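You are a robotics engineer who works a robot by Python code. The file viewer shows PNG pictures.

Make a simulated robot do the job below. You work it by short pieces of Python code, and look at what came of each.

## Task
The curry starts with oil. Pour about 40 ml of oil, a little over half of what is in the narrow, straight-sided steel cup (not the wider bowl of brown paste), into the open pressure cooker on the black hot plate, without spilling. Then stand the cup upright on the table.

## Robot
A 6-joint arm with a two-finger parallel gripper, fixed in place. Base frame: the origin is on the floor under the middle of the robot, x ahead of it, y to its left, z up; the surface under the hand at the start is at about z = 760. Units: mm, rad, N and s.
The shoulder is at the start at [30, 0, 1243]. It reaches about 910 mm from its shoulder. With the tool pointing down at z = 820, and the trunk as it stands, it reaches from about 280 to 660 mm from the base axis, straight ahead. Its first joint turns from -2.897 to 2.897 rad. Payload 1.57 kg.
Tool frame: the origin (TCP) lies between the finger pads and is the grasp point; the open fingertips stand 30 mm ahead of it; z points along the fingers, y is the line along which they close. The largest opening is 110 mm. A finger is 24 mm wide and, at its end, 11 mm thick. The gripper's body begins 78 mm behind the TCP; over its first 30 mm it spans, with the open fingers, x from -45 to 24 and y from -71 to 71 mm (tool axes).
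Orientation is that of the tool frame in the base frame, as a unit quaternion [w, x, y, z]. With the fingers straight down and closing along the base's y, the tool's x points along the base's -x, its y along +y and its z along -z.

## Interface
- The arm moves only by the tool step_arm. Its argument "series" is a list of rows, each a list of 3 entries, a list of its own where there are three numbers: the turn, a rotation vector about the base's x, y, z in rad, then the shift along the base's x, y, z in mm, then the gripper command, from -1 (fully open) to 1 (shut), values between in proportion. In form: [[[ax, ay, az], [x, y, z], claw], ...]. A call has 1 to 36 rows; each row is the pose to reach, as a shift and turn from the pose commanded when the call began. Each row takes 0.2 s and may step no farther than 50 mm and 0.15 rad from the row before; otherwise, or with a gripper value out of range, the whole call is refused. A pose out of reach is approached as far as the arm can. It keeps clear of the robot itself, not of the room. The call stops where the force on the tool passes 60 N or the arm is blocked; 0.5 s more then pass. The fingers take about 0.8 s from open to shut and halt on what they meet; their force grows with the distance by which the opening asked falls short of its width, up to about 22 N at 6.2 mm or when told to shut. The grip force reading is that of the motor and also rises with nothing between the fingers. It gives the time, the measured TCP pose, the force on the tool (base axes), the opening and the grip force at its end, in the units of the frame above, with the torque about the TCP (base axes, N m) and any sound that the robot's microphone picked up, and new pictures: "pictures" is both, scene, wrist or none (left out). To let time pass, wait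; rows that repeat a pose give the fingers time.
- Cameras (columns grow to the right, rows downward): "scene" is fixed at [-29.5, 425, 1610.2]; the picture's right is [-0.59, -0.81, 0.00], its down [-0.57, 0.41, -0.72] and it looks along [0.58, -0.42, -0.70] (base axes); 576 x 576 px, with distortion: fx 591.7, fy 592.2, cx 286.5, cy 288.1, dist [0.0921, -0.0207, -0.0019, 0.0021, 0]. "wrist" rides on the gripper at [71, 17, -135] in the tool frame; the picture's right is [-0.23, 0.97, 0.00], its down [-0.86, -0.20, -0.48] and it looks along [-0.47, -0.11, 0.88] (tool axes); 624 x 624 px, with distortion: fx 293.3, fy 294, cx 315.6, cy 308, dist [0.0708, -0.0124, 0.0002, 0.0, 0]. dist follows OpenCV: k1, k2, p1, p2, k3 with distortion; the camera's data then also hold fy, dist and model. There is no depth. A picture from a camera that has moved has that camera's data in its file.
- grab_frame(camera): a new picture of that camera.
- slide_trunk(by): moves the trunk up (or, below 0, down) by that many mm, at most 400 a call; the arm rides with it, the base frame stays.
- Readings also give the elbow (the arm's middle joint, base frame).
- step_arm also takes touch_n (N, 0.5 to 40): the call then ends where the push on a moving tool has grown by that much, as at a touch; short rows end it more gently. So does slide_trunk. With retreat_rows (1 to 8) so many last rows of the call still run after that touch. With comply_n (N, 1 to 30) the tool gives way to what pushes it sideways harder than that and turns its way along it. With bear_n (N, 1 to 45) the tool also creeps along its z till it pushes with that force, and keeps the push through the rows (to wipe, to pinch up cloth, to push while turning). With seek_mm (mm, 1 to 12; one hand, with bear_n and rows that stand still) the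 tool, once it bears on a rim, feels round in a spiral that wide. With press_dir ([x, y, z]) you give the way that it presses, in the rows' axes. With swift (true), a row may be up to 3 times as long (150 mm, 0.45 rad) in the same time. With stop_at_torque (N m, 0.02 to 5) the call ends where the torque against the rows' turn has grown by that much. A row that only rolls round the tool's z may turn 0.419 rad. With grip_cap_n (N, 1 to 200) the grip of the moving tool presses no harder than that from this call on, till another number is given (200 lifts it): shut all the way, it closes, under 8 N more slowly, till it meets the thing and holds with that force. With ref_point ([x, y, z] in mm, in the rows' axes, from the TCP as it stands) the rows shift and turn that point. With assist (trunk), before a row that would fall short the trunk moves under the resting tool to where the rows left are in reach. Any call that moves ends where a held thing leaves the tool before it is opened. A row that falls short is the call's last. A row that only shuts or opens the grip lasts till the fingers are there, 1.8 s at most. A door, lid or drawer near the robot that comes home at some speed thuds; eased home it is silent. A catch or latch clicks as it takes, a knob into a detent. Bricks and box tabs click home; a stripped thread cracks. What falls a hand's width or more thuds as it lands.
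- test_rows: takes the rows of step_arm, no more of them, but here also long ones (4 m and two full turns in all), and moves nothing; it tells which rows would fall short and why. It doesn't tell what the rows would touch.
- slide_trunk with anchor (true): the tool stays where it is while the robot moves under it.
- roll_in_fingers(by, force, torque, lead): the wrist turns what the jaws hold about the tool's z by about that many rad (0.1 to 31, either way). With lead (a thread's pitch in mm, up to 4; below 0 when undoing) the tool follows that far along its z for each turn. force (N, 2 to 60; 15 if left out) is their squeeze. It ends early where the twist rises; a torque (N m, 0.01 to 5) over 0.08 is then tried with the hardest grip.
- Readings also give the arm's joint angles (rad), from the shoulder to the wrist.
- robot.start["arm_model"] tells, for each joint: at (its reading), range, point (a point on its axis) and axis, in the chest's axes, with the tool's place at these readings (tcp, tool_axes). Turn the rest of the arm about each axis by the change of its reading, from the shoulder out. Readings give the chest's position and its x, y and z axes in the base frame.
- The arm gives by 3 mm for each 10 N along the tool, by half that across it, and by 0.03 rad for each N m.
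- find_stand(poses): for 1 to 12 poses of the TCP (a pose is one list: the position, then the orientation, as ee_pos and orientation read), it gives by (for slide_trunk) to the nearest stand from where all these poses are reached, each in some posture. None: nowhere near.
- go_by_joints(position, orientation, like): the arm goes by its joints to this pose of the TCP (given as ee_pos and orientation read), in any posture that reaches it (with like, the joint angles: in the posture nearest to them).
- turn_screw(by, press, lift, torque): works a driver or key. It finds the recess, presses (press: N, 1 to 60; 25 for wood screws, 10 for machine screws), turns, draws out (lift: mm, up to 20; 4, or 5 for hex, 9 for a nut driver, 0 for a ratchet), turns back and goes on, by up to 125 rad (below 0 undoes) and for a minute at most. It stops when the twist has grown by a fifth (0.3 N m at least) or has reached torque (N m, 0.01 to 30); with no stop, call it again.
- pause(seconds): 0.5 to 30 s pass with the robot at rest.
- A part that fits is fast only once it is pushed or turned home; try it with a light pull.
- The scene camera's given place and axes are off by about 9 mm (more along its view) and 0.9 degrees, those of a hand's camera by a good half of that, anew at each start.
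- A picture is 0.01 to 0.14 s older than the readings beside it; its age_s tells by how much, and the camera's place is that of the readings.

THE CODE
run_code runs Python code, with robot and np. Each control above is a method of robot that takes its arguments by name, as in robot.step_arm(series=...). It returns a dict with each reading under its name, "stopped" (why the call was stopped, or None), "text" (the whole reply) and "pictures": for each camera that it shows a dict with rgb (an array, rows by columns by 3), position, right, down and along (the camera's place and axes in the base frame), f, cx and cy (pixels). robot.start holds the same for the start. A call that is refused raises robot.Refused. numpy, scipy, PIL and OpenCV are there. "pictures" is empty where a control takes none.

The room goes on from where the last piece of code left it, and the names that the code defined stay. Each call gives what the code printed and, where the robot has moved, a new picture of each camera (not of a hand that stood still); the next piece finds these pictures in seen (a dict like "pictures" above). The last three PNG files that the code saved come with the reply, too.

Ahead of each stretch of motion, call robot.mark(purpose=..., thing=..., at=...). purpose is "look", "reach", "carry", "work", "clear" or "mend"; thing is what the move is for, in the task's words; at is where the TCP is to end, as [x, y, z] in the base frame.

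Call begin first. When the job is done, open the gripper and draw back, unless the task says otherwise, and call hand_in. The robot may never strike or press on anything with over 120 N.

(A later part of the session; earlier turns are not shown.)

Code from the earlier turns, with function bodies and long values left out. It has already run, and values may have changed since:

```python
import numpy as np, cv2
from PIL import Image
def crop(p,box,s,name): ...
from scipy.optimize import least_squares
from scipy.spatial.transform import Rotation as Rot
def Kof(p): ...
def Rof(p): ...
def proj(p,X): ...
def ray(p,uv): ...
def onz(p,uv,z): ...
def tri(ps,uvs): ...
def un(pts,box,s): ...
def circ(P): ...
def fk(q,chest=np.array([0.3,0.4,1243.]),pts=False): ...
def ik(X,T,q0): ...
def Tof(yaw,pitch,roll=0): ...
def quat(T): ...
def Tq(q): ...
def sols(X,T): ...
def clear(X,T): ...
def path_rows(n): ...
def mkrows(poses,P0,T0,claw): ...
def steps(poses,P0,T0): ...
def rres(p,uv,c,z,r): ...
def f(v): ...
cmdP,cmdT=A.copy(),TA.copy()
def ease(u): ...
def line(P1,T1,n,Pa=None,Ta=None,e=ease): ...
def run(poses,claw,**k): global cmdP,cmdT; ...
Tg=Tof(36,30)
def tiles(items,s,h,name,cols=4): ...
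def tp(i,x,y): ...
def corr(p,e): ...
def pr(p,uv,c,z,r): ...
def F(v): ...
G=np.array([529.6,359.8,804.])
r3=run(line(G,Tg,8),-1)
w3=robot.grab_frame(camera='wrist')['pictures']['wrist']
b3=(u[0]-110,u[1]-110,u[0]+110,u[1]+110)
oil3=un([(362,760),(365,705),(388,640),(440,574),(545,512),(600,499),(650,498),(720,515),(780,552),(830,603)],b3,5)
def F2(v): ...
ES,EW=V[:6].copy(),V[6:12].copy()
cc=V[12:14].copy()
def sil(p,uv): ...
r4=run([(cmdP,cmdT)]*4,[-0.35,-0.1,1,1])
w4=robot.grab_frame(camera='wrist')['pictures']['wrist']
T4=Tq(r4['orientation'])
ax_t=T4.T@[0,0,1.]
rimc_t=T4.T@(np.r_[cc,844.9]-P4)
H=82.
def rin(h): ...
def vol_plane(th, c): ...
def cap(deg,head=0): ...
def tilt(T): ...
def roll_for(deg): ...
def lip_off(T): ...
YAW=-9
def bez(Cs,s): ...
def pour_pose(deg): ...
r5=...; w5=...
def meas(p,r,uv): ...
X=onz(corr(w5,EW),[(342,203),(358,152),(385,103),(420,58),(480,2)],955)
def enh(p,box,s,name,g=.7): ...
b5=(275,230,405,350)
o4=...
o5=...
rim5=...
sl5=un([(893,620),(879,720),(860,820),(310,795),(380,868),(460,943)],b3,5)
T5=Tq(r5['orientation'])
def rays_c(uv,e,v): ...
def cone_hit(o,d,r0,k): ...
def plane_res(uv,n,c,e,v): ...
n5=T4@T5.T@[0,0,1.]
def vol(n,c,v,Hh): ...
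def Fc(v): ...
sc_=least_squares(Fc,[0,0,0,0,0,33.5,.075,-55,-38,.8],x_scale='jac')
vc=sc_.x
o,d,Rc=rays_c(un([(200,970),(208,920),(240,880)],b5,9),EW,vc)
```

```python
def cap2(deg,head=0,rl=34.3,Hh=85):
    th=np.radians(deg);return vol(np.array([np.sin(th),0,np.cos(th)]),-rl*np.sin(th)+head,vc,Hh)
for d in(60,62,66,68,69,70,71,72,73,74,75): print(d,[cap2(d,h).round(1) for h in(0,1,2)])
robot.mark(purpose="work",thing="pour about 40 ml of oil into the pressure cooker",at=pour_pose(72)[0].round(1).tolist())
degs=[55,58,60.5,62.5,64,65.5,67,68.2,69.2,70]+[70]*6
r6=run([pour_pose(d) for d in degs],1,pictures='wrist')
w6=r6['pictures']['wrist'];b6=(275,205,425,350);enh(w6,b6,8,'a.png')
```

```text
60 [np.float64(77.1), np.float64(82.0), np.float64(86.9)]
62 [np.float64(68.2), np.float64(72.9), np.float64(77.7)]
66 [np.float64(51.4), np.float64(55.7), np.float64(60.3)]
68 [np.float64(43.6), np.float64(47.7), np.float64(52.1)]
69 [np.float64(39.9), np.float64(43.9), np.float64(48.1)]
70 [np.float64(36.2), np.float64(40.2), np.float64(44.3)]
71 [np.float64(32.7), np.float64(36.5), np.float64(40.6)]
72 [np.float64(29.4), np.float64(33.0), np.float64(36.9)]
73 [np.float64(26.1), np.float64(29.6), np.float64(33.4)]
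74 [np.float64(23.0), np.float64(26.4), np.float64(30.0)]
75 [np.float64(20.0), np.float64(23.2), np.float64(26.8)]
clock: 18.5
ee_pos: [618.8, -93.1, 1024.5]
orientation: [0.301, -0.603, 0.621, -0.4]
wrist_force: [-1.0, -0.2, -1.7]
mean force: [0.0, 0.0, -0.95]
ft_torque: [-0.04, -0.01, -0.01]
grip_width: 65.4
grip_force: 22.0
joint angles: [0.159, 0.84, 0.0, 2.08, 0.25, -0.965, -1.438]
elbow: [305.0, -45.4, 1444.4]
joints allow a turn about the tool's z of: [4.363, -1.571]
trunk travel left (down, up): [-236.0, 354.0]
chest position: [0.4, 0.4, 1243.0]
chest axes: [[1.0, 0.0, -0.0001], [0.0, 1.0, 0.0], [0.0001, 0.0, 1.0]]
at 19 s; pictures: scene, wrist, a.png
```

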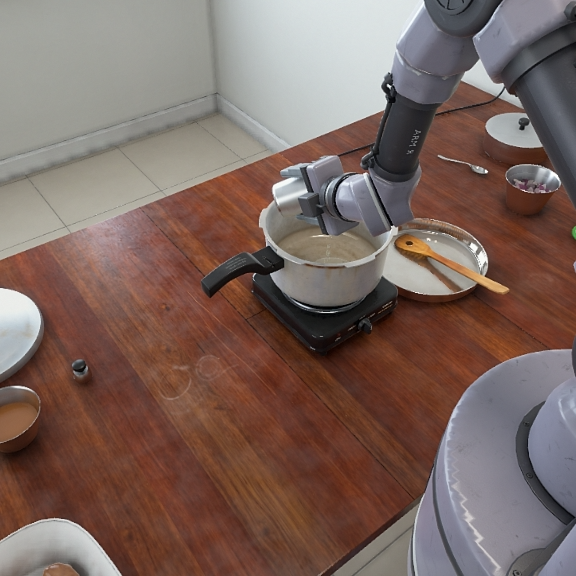

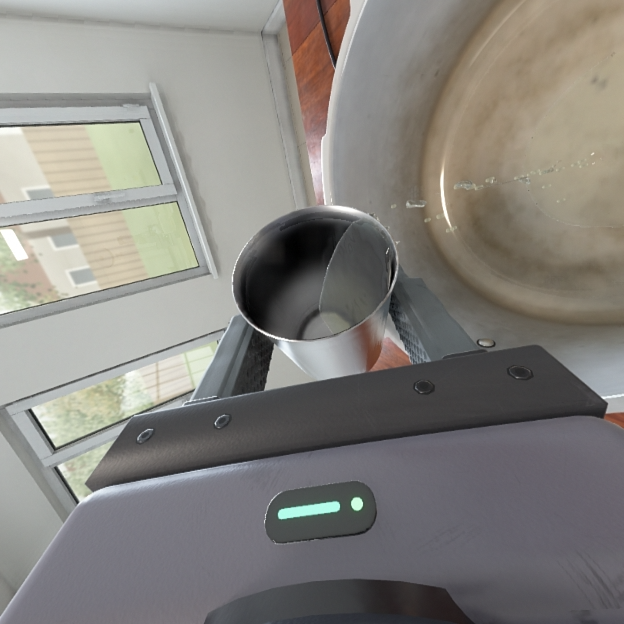

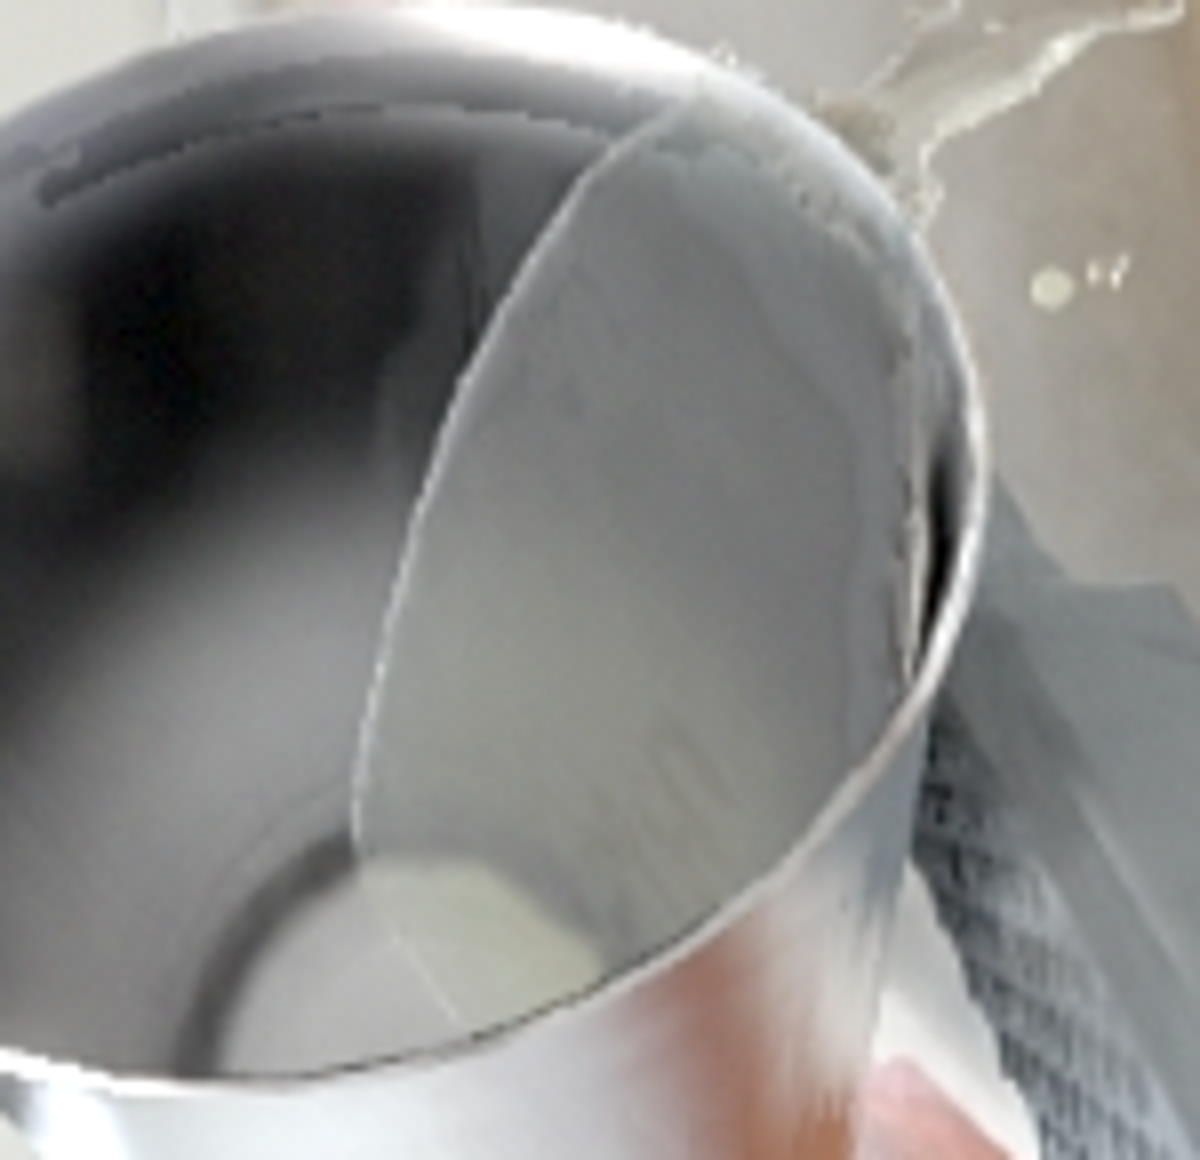

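```python
def level(r,uv,Hh=85):
    n=(T4@Tq(r['orientation']).T@[0,0,1.])@Rc;o,d,_=rays_c(uv,EW,vc);X=cone_hit(o,d,vc[5],vc[6]);c=X@n
    print('tilt',np.degrees(np.arccos(n[2])).round(1),'z',X[:,2].round(0),'\nhead',(c+34.3*np.hypot(n[0],n[1])).round(1),'\nvol',np.array([vol(n,k,vc,Hh) for k in c]).round(1));return n,np.median(c)
n6,c6=level(r6,un([(354,780),(378,665),(412,525),(458,385),(510,285),(578,180),(625,135)],b6,8))
o,d,_=rays_c(un([(375,905),(400,942),(430,985),(458,1025)],b6,8),EW,vc);print('floor depth',(o+d*((c6-o@n6)/(d@n6))[:,None])[:,2])
print('corner',cone_hit(*rays_c(un([(175,1060),(200,970),(260,885),(340,830)],b6,8),EW,vc)[:2],vc[5],vc[6])[:,2])
level(r5,o5)
w7=robot.grab_frame(camera='wrist')['pictures']['wrist'];enh(w7,b6,8,'a.png');Image.fromarray(w7['rgb']).save('b.png')
```

```text
tilt 70.1 z [-76. -62. -45. -30. -20. -10.  -5.] 
head [2.  2.1 2.5 2.8 2.6 2.6 2.4] 
vol [44.1 44.5 46.2 47.6 46.6 46.4 45.7]
floor depth [-84.75048167 -84.87540936 -84.87695247 -84.86461193]
corner [-83.93147859 -82.26329017 -81.57853156 -82.00253277]
tilt 53.0 z [-83. -78. -73. -66. -59. -54. -47. -40. -34. -29. -25. -22. -20. -18. -18. -17. -16.] 
head [-9.5 -8.9 -8.5 -8.9 -8.9 -8.7 -9.2 -9.1 -9.1 -9.  -9.1 -9.4 -9.5 -9.2 -8.7 -7.4 -4.3] 
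vol [66.6 69.  70.8 68.9 68.9 70.  67.7 68.2 68.1 68.8 68.1 67.1 66.5 67.8 69.9 75.4 89.2]
at 21 s; pictures: a.png, b.png
```

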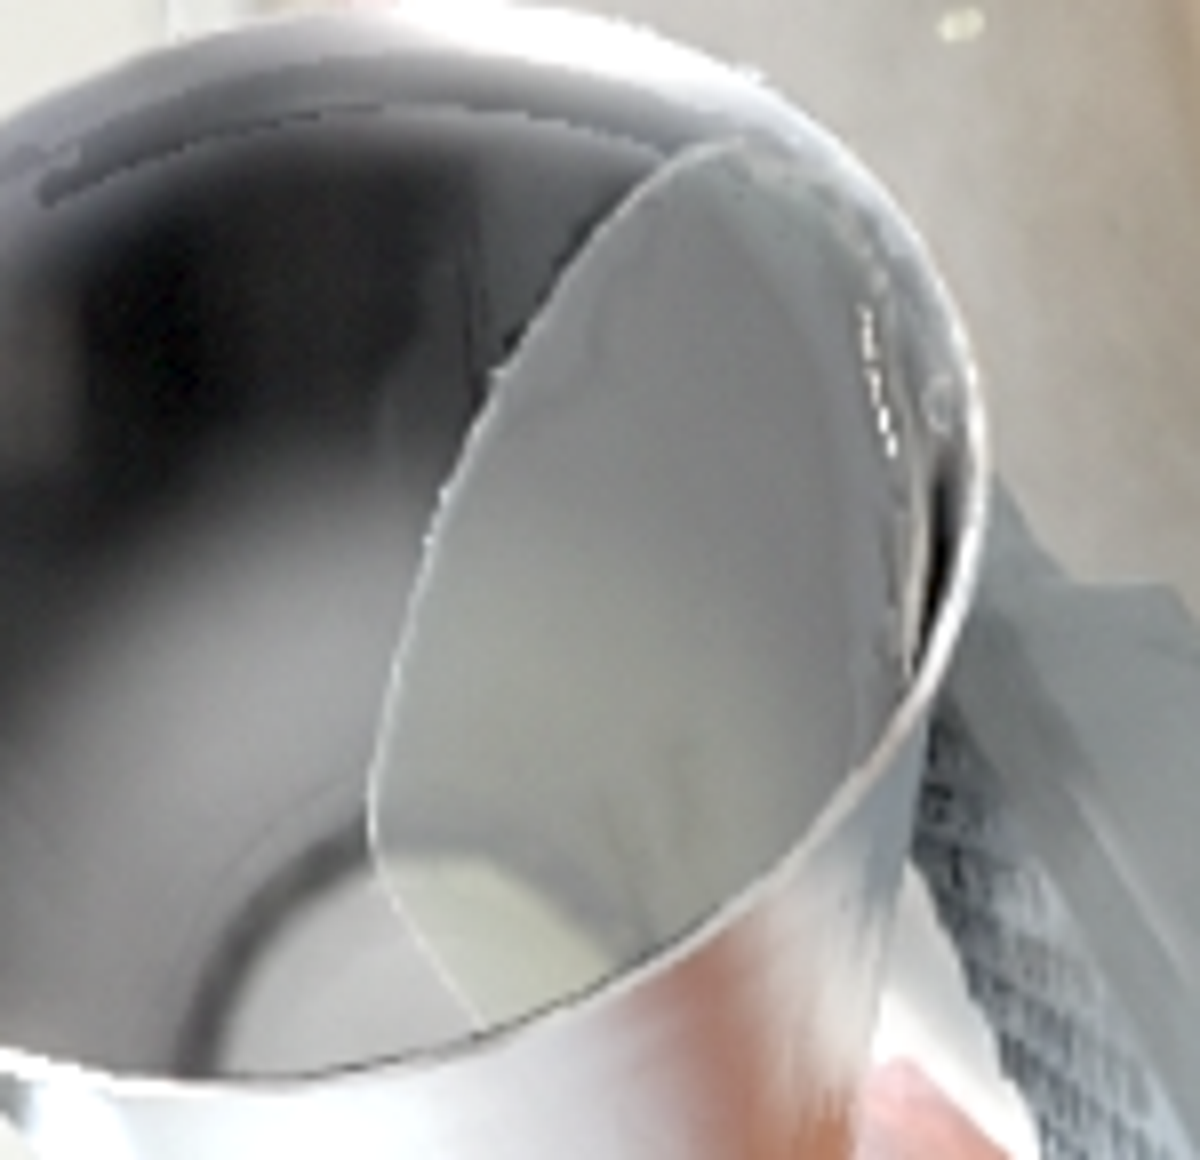

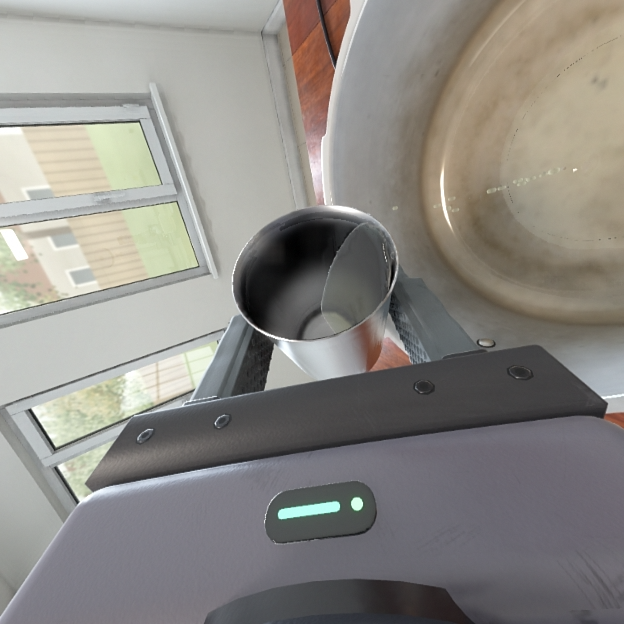

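```python
r8=run([pour_pose(d) for d in [71,72,72.7,73]+[73]*3],1)
level(r6,un([(370,790),(394,665),(428,540),(443,492),(497,378),(560,275),(625,198),(690,148)],b6,8))
```

```text
clock: 25.2
ee_pos: [621.4, -94.6, 1025.7]
orientation: [0.313, -0.583, 0.64, -0.391]
wrist_force: [0.2, 0.6, -0.4]
mean force: [0.14, -0.22, -0.93]
ft_torque: [-0.02, 0.0, -0.04]
grip_width: 65.3
grip_force: 21.6
joint angles: [0.161, 0.836, 0.0, 2.079, 0.248, -0.958, -1.379]
elbow: [306.0, -45.7, 1444.5]
joints allow a turn about the tool's z of: [4.363, -1.571]
trunk travel left (down, up): [-236.0, 354.0]
chest position: [0.4, 0.4, 1243.0]
chest axes: [[1.0, 0.0, -0.0001], [0.0, 1.0, 0.0], [0.0001, 0.0, 1.0]]
tilt 70.1 z [-78. -62. -47. -42. -30. -19. -10.  -4.] 
head [0.3 0.8 1.2 1.3 1.1 1.  1.1 1.2] 
vol [37.1 39.2 40.5 41.1 40.3 40.  40.1 40.7]
at 25 s; pictures: scene, wrist
```

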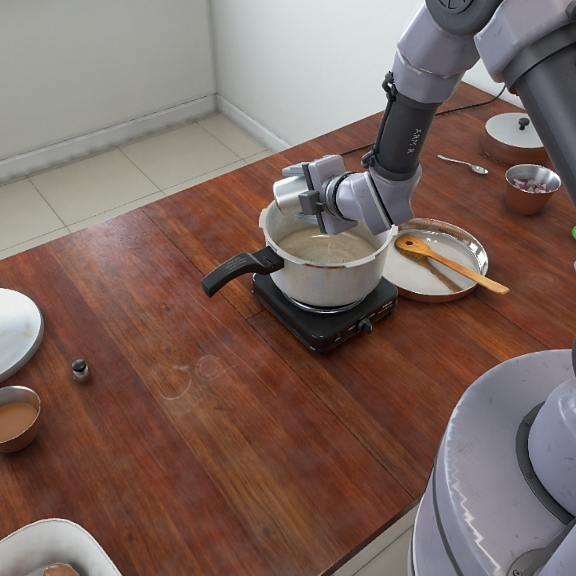

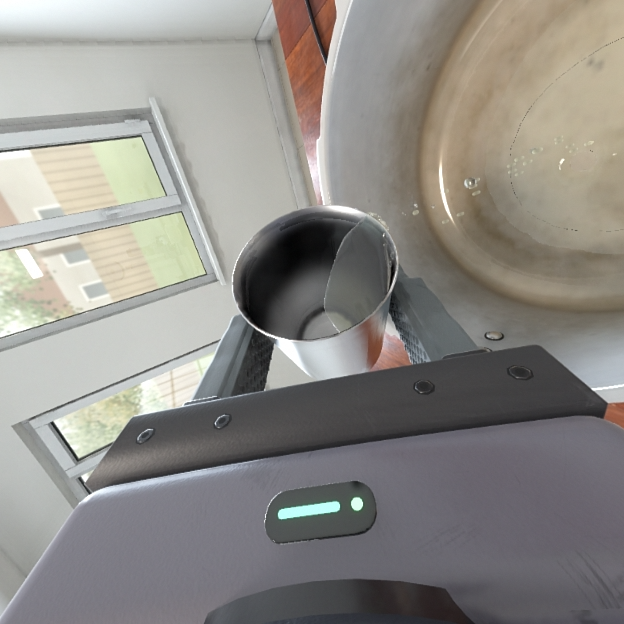

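```python
w8=robot.grab_frame(camera='wrist')['pictures']['wrist'];enh(w8,b6,8,'a.png')
```

```text
at 28 s; pictures: a.png
```

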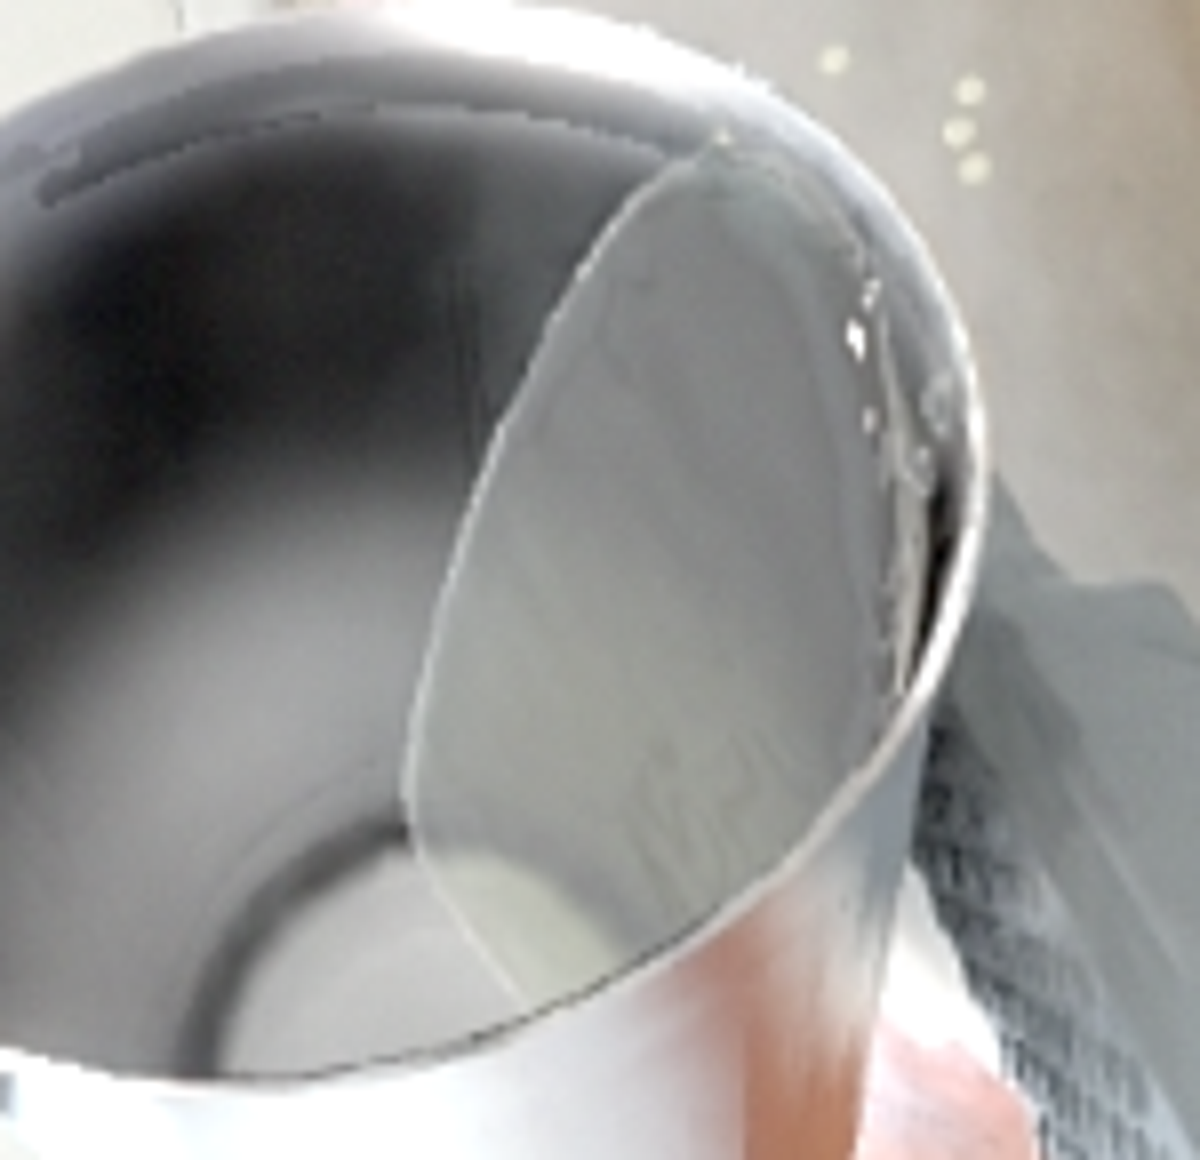

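```python
Pa=cmdP.copy();Pu=np.array([600,-85,1050.]);ra=roll_for(73)
back=[(Pa+(Pu-Pa)*ease(k/16),Tof(YAW,30,ra*(1-ease(k/16)))) for k in range(1,17)]
print(steps(back,cmdP,cmdT),min(clear(*p) for p in back))
robot.mark(purpose="work",thing="end the pour: bring the cup upright over the pressure cooker",at=Pu.tolist())
r9=run(back,1)
level(r8,un([(403,780),(422,665),(455,555),(497,430),(550,320),(582,268),(630,203),(690,156)],b6,8))
w9=robot.grab_frame(camera='wrist')['pictures']['wrist'];enh(w9,b5,9,'a.png')
```

```text
(np.float64(3.1042283303084206), 0.14122348103835378) 37.85781078740207
clock: 31.5
ee_pos: [600.3, -84.9, 1049.7]
orientation: [0.039, 0.863, -0.068, 0.499]
wrist_force: [0.6, -0.6, -1.1]
ft_torque: [-0.01, -0.03, 0.02]
grip_width: 65.3
grip_force: 21.9
joint angles: [0.145, 0.74, 0.0, 2.173, 0.264, -0.955, -2.89]
elbow: [285.7, -38.2, 1472.5]
joints allow a turn about the tool's z of: [5.76, 0.0]
trunk travel left (down, up): [-236.0, 354.0]
chest position: [0.5, 0.4, 1243.0]
chest axes: [[1.0, 0.0, -0.0002], [0.0, 1.0, 0.0], [0.0002, 0.0, 1.0]]
tilt 72.8 z [-79. -63. -49. -35. -23. -18. -11.  -5.] 
head [0.8 1.3 1.1 1.2 1.1 1.  1.1 1.1] 
vol [29.5 31.1 30.4 30.8 30.5 30.3 30.5 30.5]
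at 31 s; pictures: scene, wrist, a.png
```

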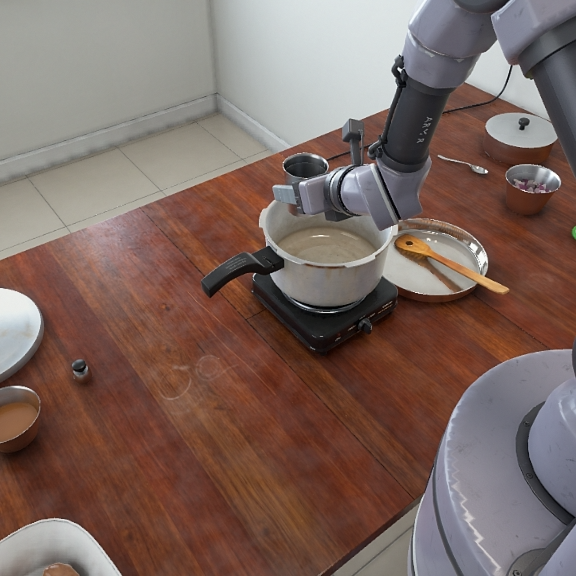

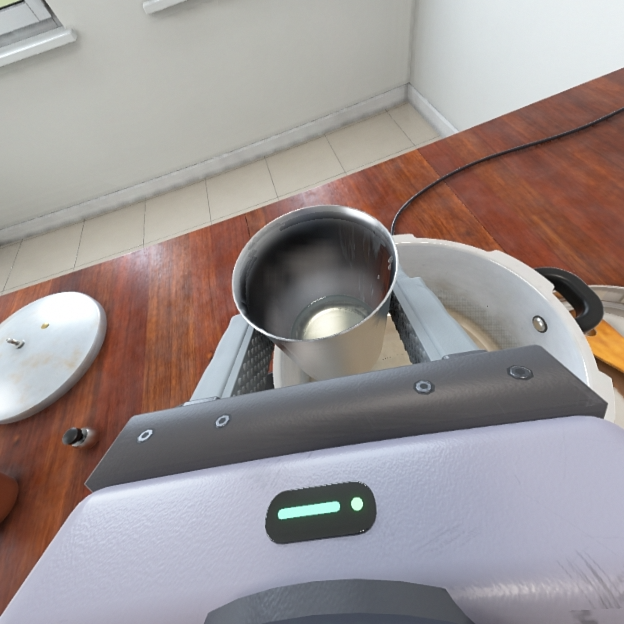

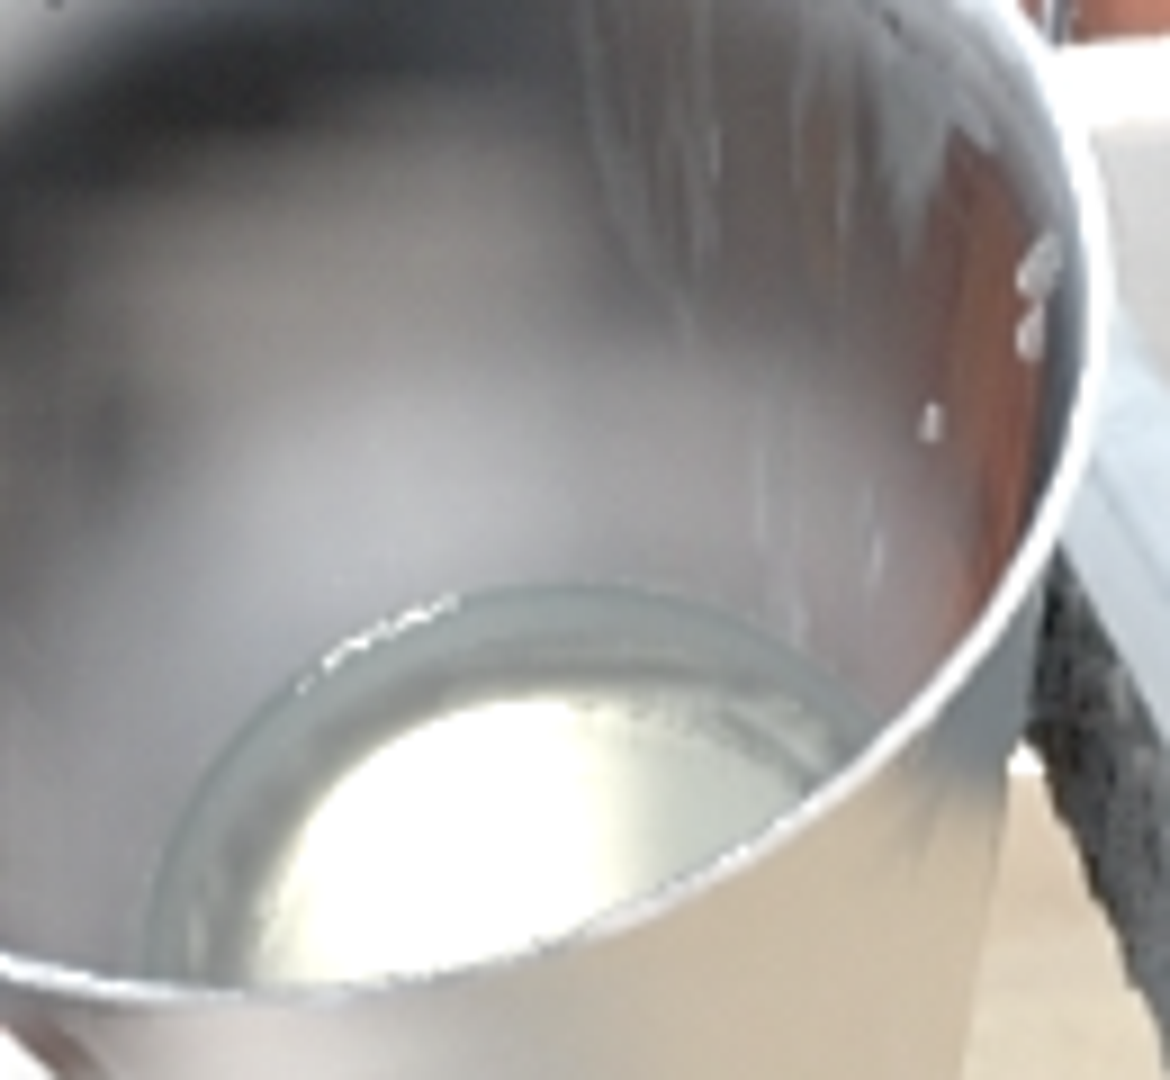

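```python
level(r9,un([(146,950),(158,860),(200,770),(260,702),(470,592),(560,583),(660,592),(760,630),(850,695)],b5,9));level(r4,o4)
N=24;Gd=G+[0,0,6];ret=[]
for k in range(1,N+1):
    s=ease(k/N);X=bez([Pu,[585,20,1065],[560,215,1095],G+[0,0,220],Gd],s)
    ret.append((X,Tof(36+(YAW-36)*(G[1]-X[1])/(G[1]-Pu[1]),30)))
print(steps(ret,cmdP,cmdT),np.array([clear(*p).round() for p in ret]))
```

```text
tilt 1.6 z [-73. -72. -71. -71. -71. -71. -71. -71. -71.] 
head [-71.6 -70.  -69.4 -69.6 -69.6 -69.9 -69.8 -70.  -69.9] 
vol [30.8 35.1 36.6 36.1 35.9 35.3 35.6 35.  35.3]
tilt 1.3 z [-58. -58. -56. -56. -56. -56. -57. -57. -57. -57. -57. -57. -57.] 
head [-56.7 -56.3 -55.  -54.2 -54.2 -54.4 -55.4 -55.5 -55.7 -55.6 -55.7 -56.4 -56.4] 
vol [71.  72.  75.8 78.  77.9 77.3 74.6 74.4 73.7 74.  73.7 72.  72. ]
(np.float64(37.208056814640635), 0.06435267097574716) [ 54.  53.  52.  54.  56.  59.  61.  63.  63.  61.  59.  71.  93. 111. 114. 121. 132. 146. 150. 155. 162. 168. 173. 174.]
at 31 s; pictures: none, as the robot has not moved
```

```python
robot.mark(purpose="carry",thing="steel cup, to stand upright on the table",at=G.tolist())
r10=run(ret,1)
if r10['stopped'] is None:
    r11=run([(G+[0,0,dz],Tg) for dz in(3.5,1.5,0,-0.8)],1,touch_n=3)
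```

```text
clock: 36.6
ee_pos: [529.6, 359.5, 810.5]
orientation: [-0.156, 0.823, 0.267, 0.477]
wrist_force: [0.3, -0.2, -2.0]
ft_torque: [-0.02, -0.03, 0.01]
grip_width: 65.3
grip_force: 21.3
joint angles: [-0.621, 1.463, 0.0, 1.606, 0.302, -1.145, -2.827]
elbow: [310.6, 200.7, 1245.2]
joints allow a turn about the tool's z of: [5.76, -0.175]
trunk travel left (down, up): [-236.0, 354.0]
chest position: [0.5, 0.3, 1243.0]
chest axes: [[1.0, 0.0, -0.0002], [0.0, 1.0, 0.0001], [0.0002, -0.0001, 1.0]]
clock: 38.2
ee_pos: [529.6, 359.7, 804.7]
orientation: [-0.155, 0.824, 0.267, 0.476]
wrist_force: [0.0, -0.8, 0.1]
ft_torque: [-0.05, -0.04, 0.0]
grip_width: 65.3
grip_force: 21.8
joint angles: [-0.621, 1.478, 0.0, 1.588, 0.302, -1.143, -2.827]
elbow: [312.5, 204.5, 1236.9]
joints allow a turn about the tool's z of: [5.76, -0.175]
trunk travel left (down, up): [-236.0, 354.0]
chest position: [0.3, 0.4, 1243.0]
chest axes: [[1.0, 0.0, 0.0], [0.0, 1.0, 0.0], [0.0, 0.0, 1.0]]
stopped in row 4: the force on the tool changed by as much as was asked; the commanded pose now lies on the row's line, as far along as the tool got
at 38 s; pictures: scene, wrist
```

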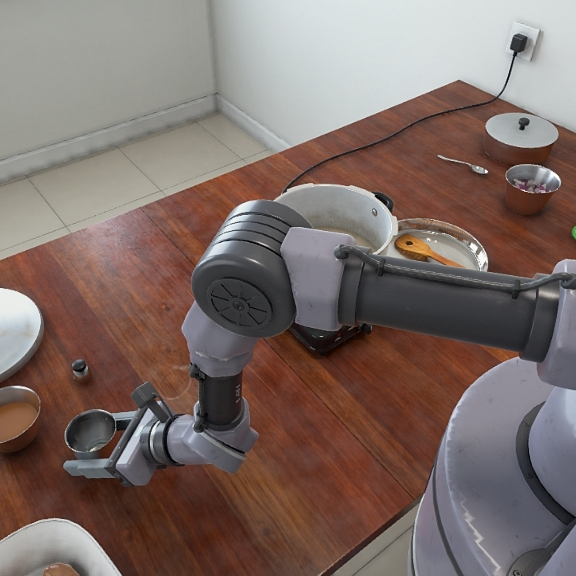

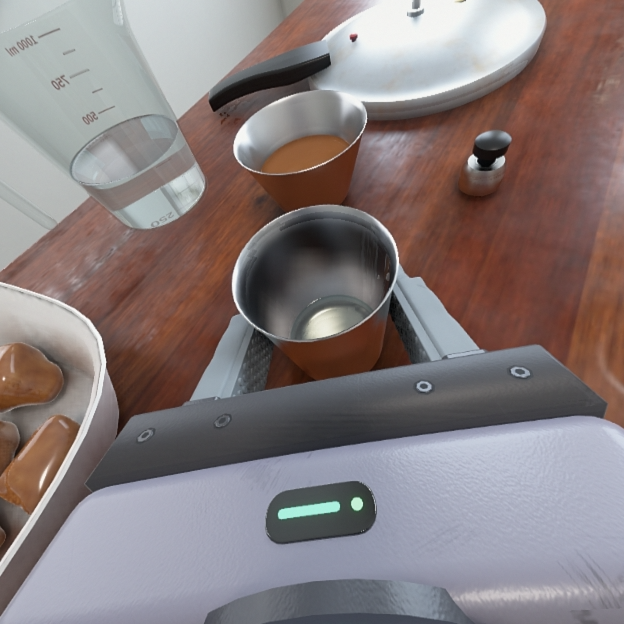

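```python
E_=cmdP-125*Tg[:,2]+[0,0,45]
robot.mark(purpose="clear",thing="steel cup",at=E_.round(1).tolist())
r12=run([(cmdP,cmdT)]*2+line(E_,cmdT,8),[-0.4]+[-1]*9)
sF=robot.grab_frame(camera='scene')['pictures']['scene'];crop(sF,(0,340,160,500),5,'a.png')
```

```text
clock: 41.2
ee_pos: [443.2, 296.5, 910.8]
orientation: [-0.155, 0.824, 0.267, 0.476]
wrist_force: [0.6, 0.3, -0.1]
ft_torque: [-0.01, -0.02, -0.01]
grip_width: 109.9
grip_force: 0.0
joint angles: [-0.62, 1.15, 0.0, 2.203, 0.426, -1.496, -2.707]
elbow: [297.1, 189.2, 1348.4]
joints allow a turn about the tool's z of: [5.585, -0.175]
trunk travel left (down, up): [-236.0, 354.0]
chest position: [0.3, 0.5, 1243.0]
chest axes: [[1.0, 0.0, 0.0], [0.0, 1.0, -0.0001], [0.0, 0.0001, 1.0]]
at 41 s; pictures: scene, wrist, a.png
```

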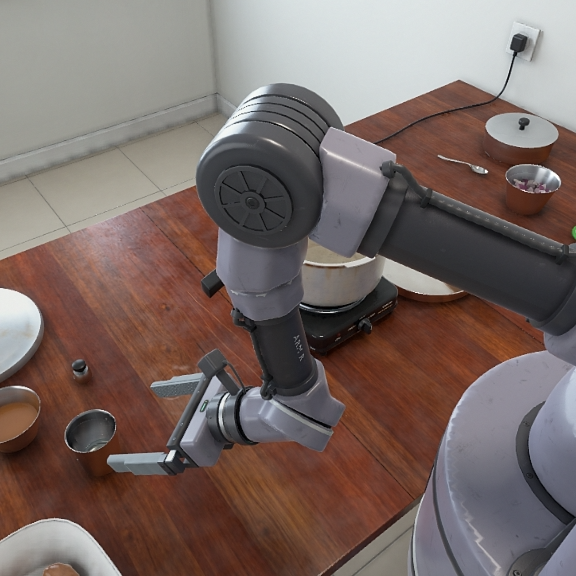

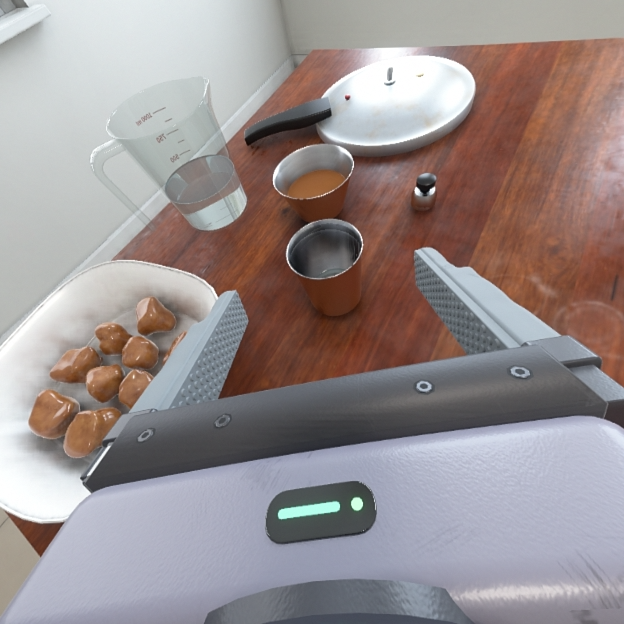

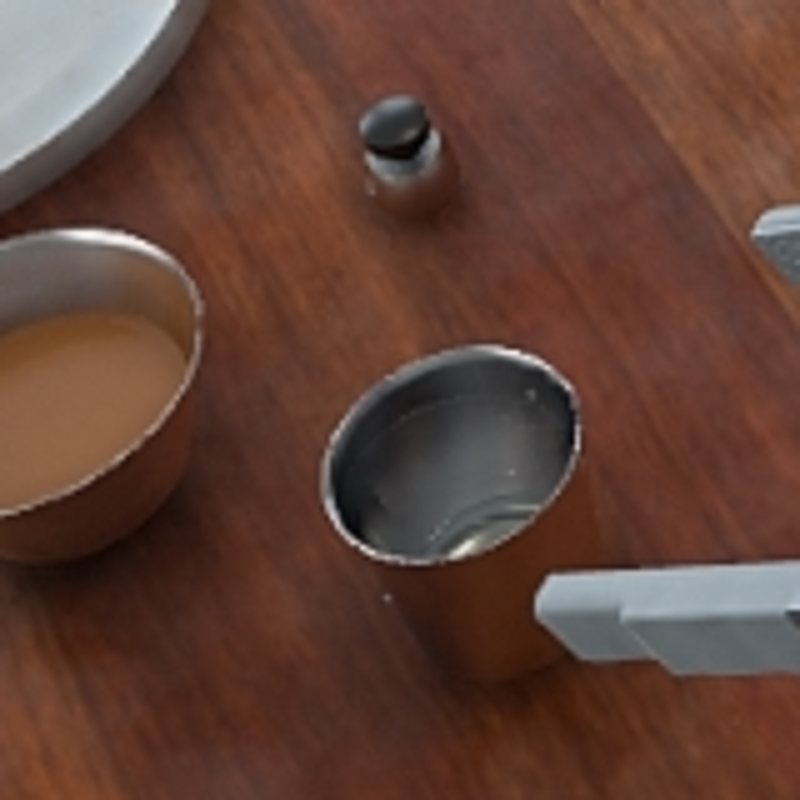

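Request:
hand_in()

```text
Handed in.
```

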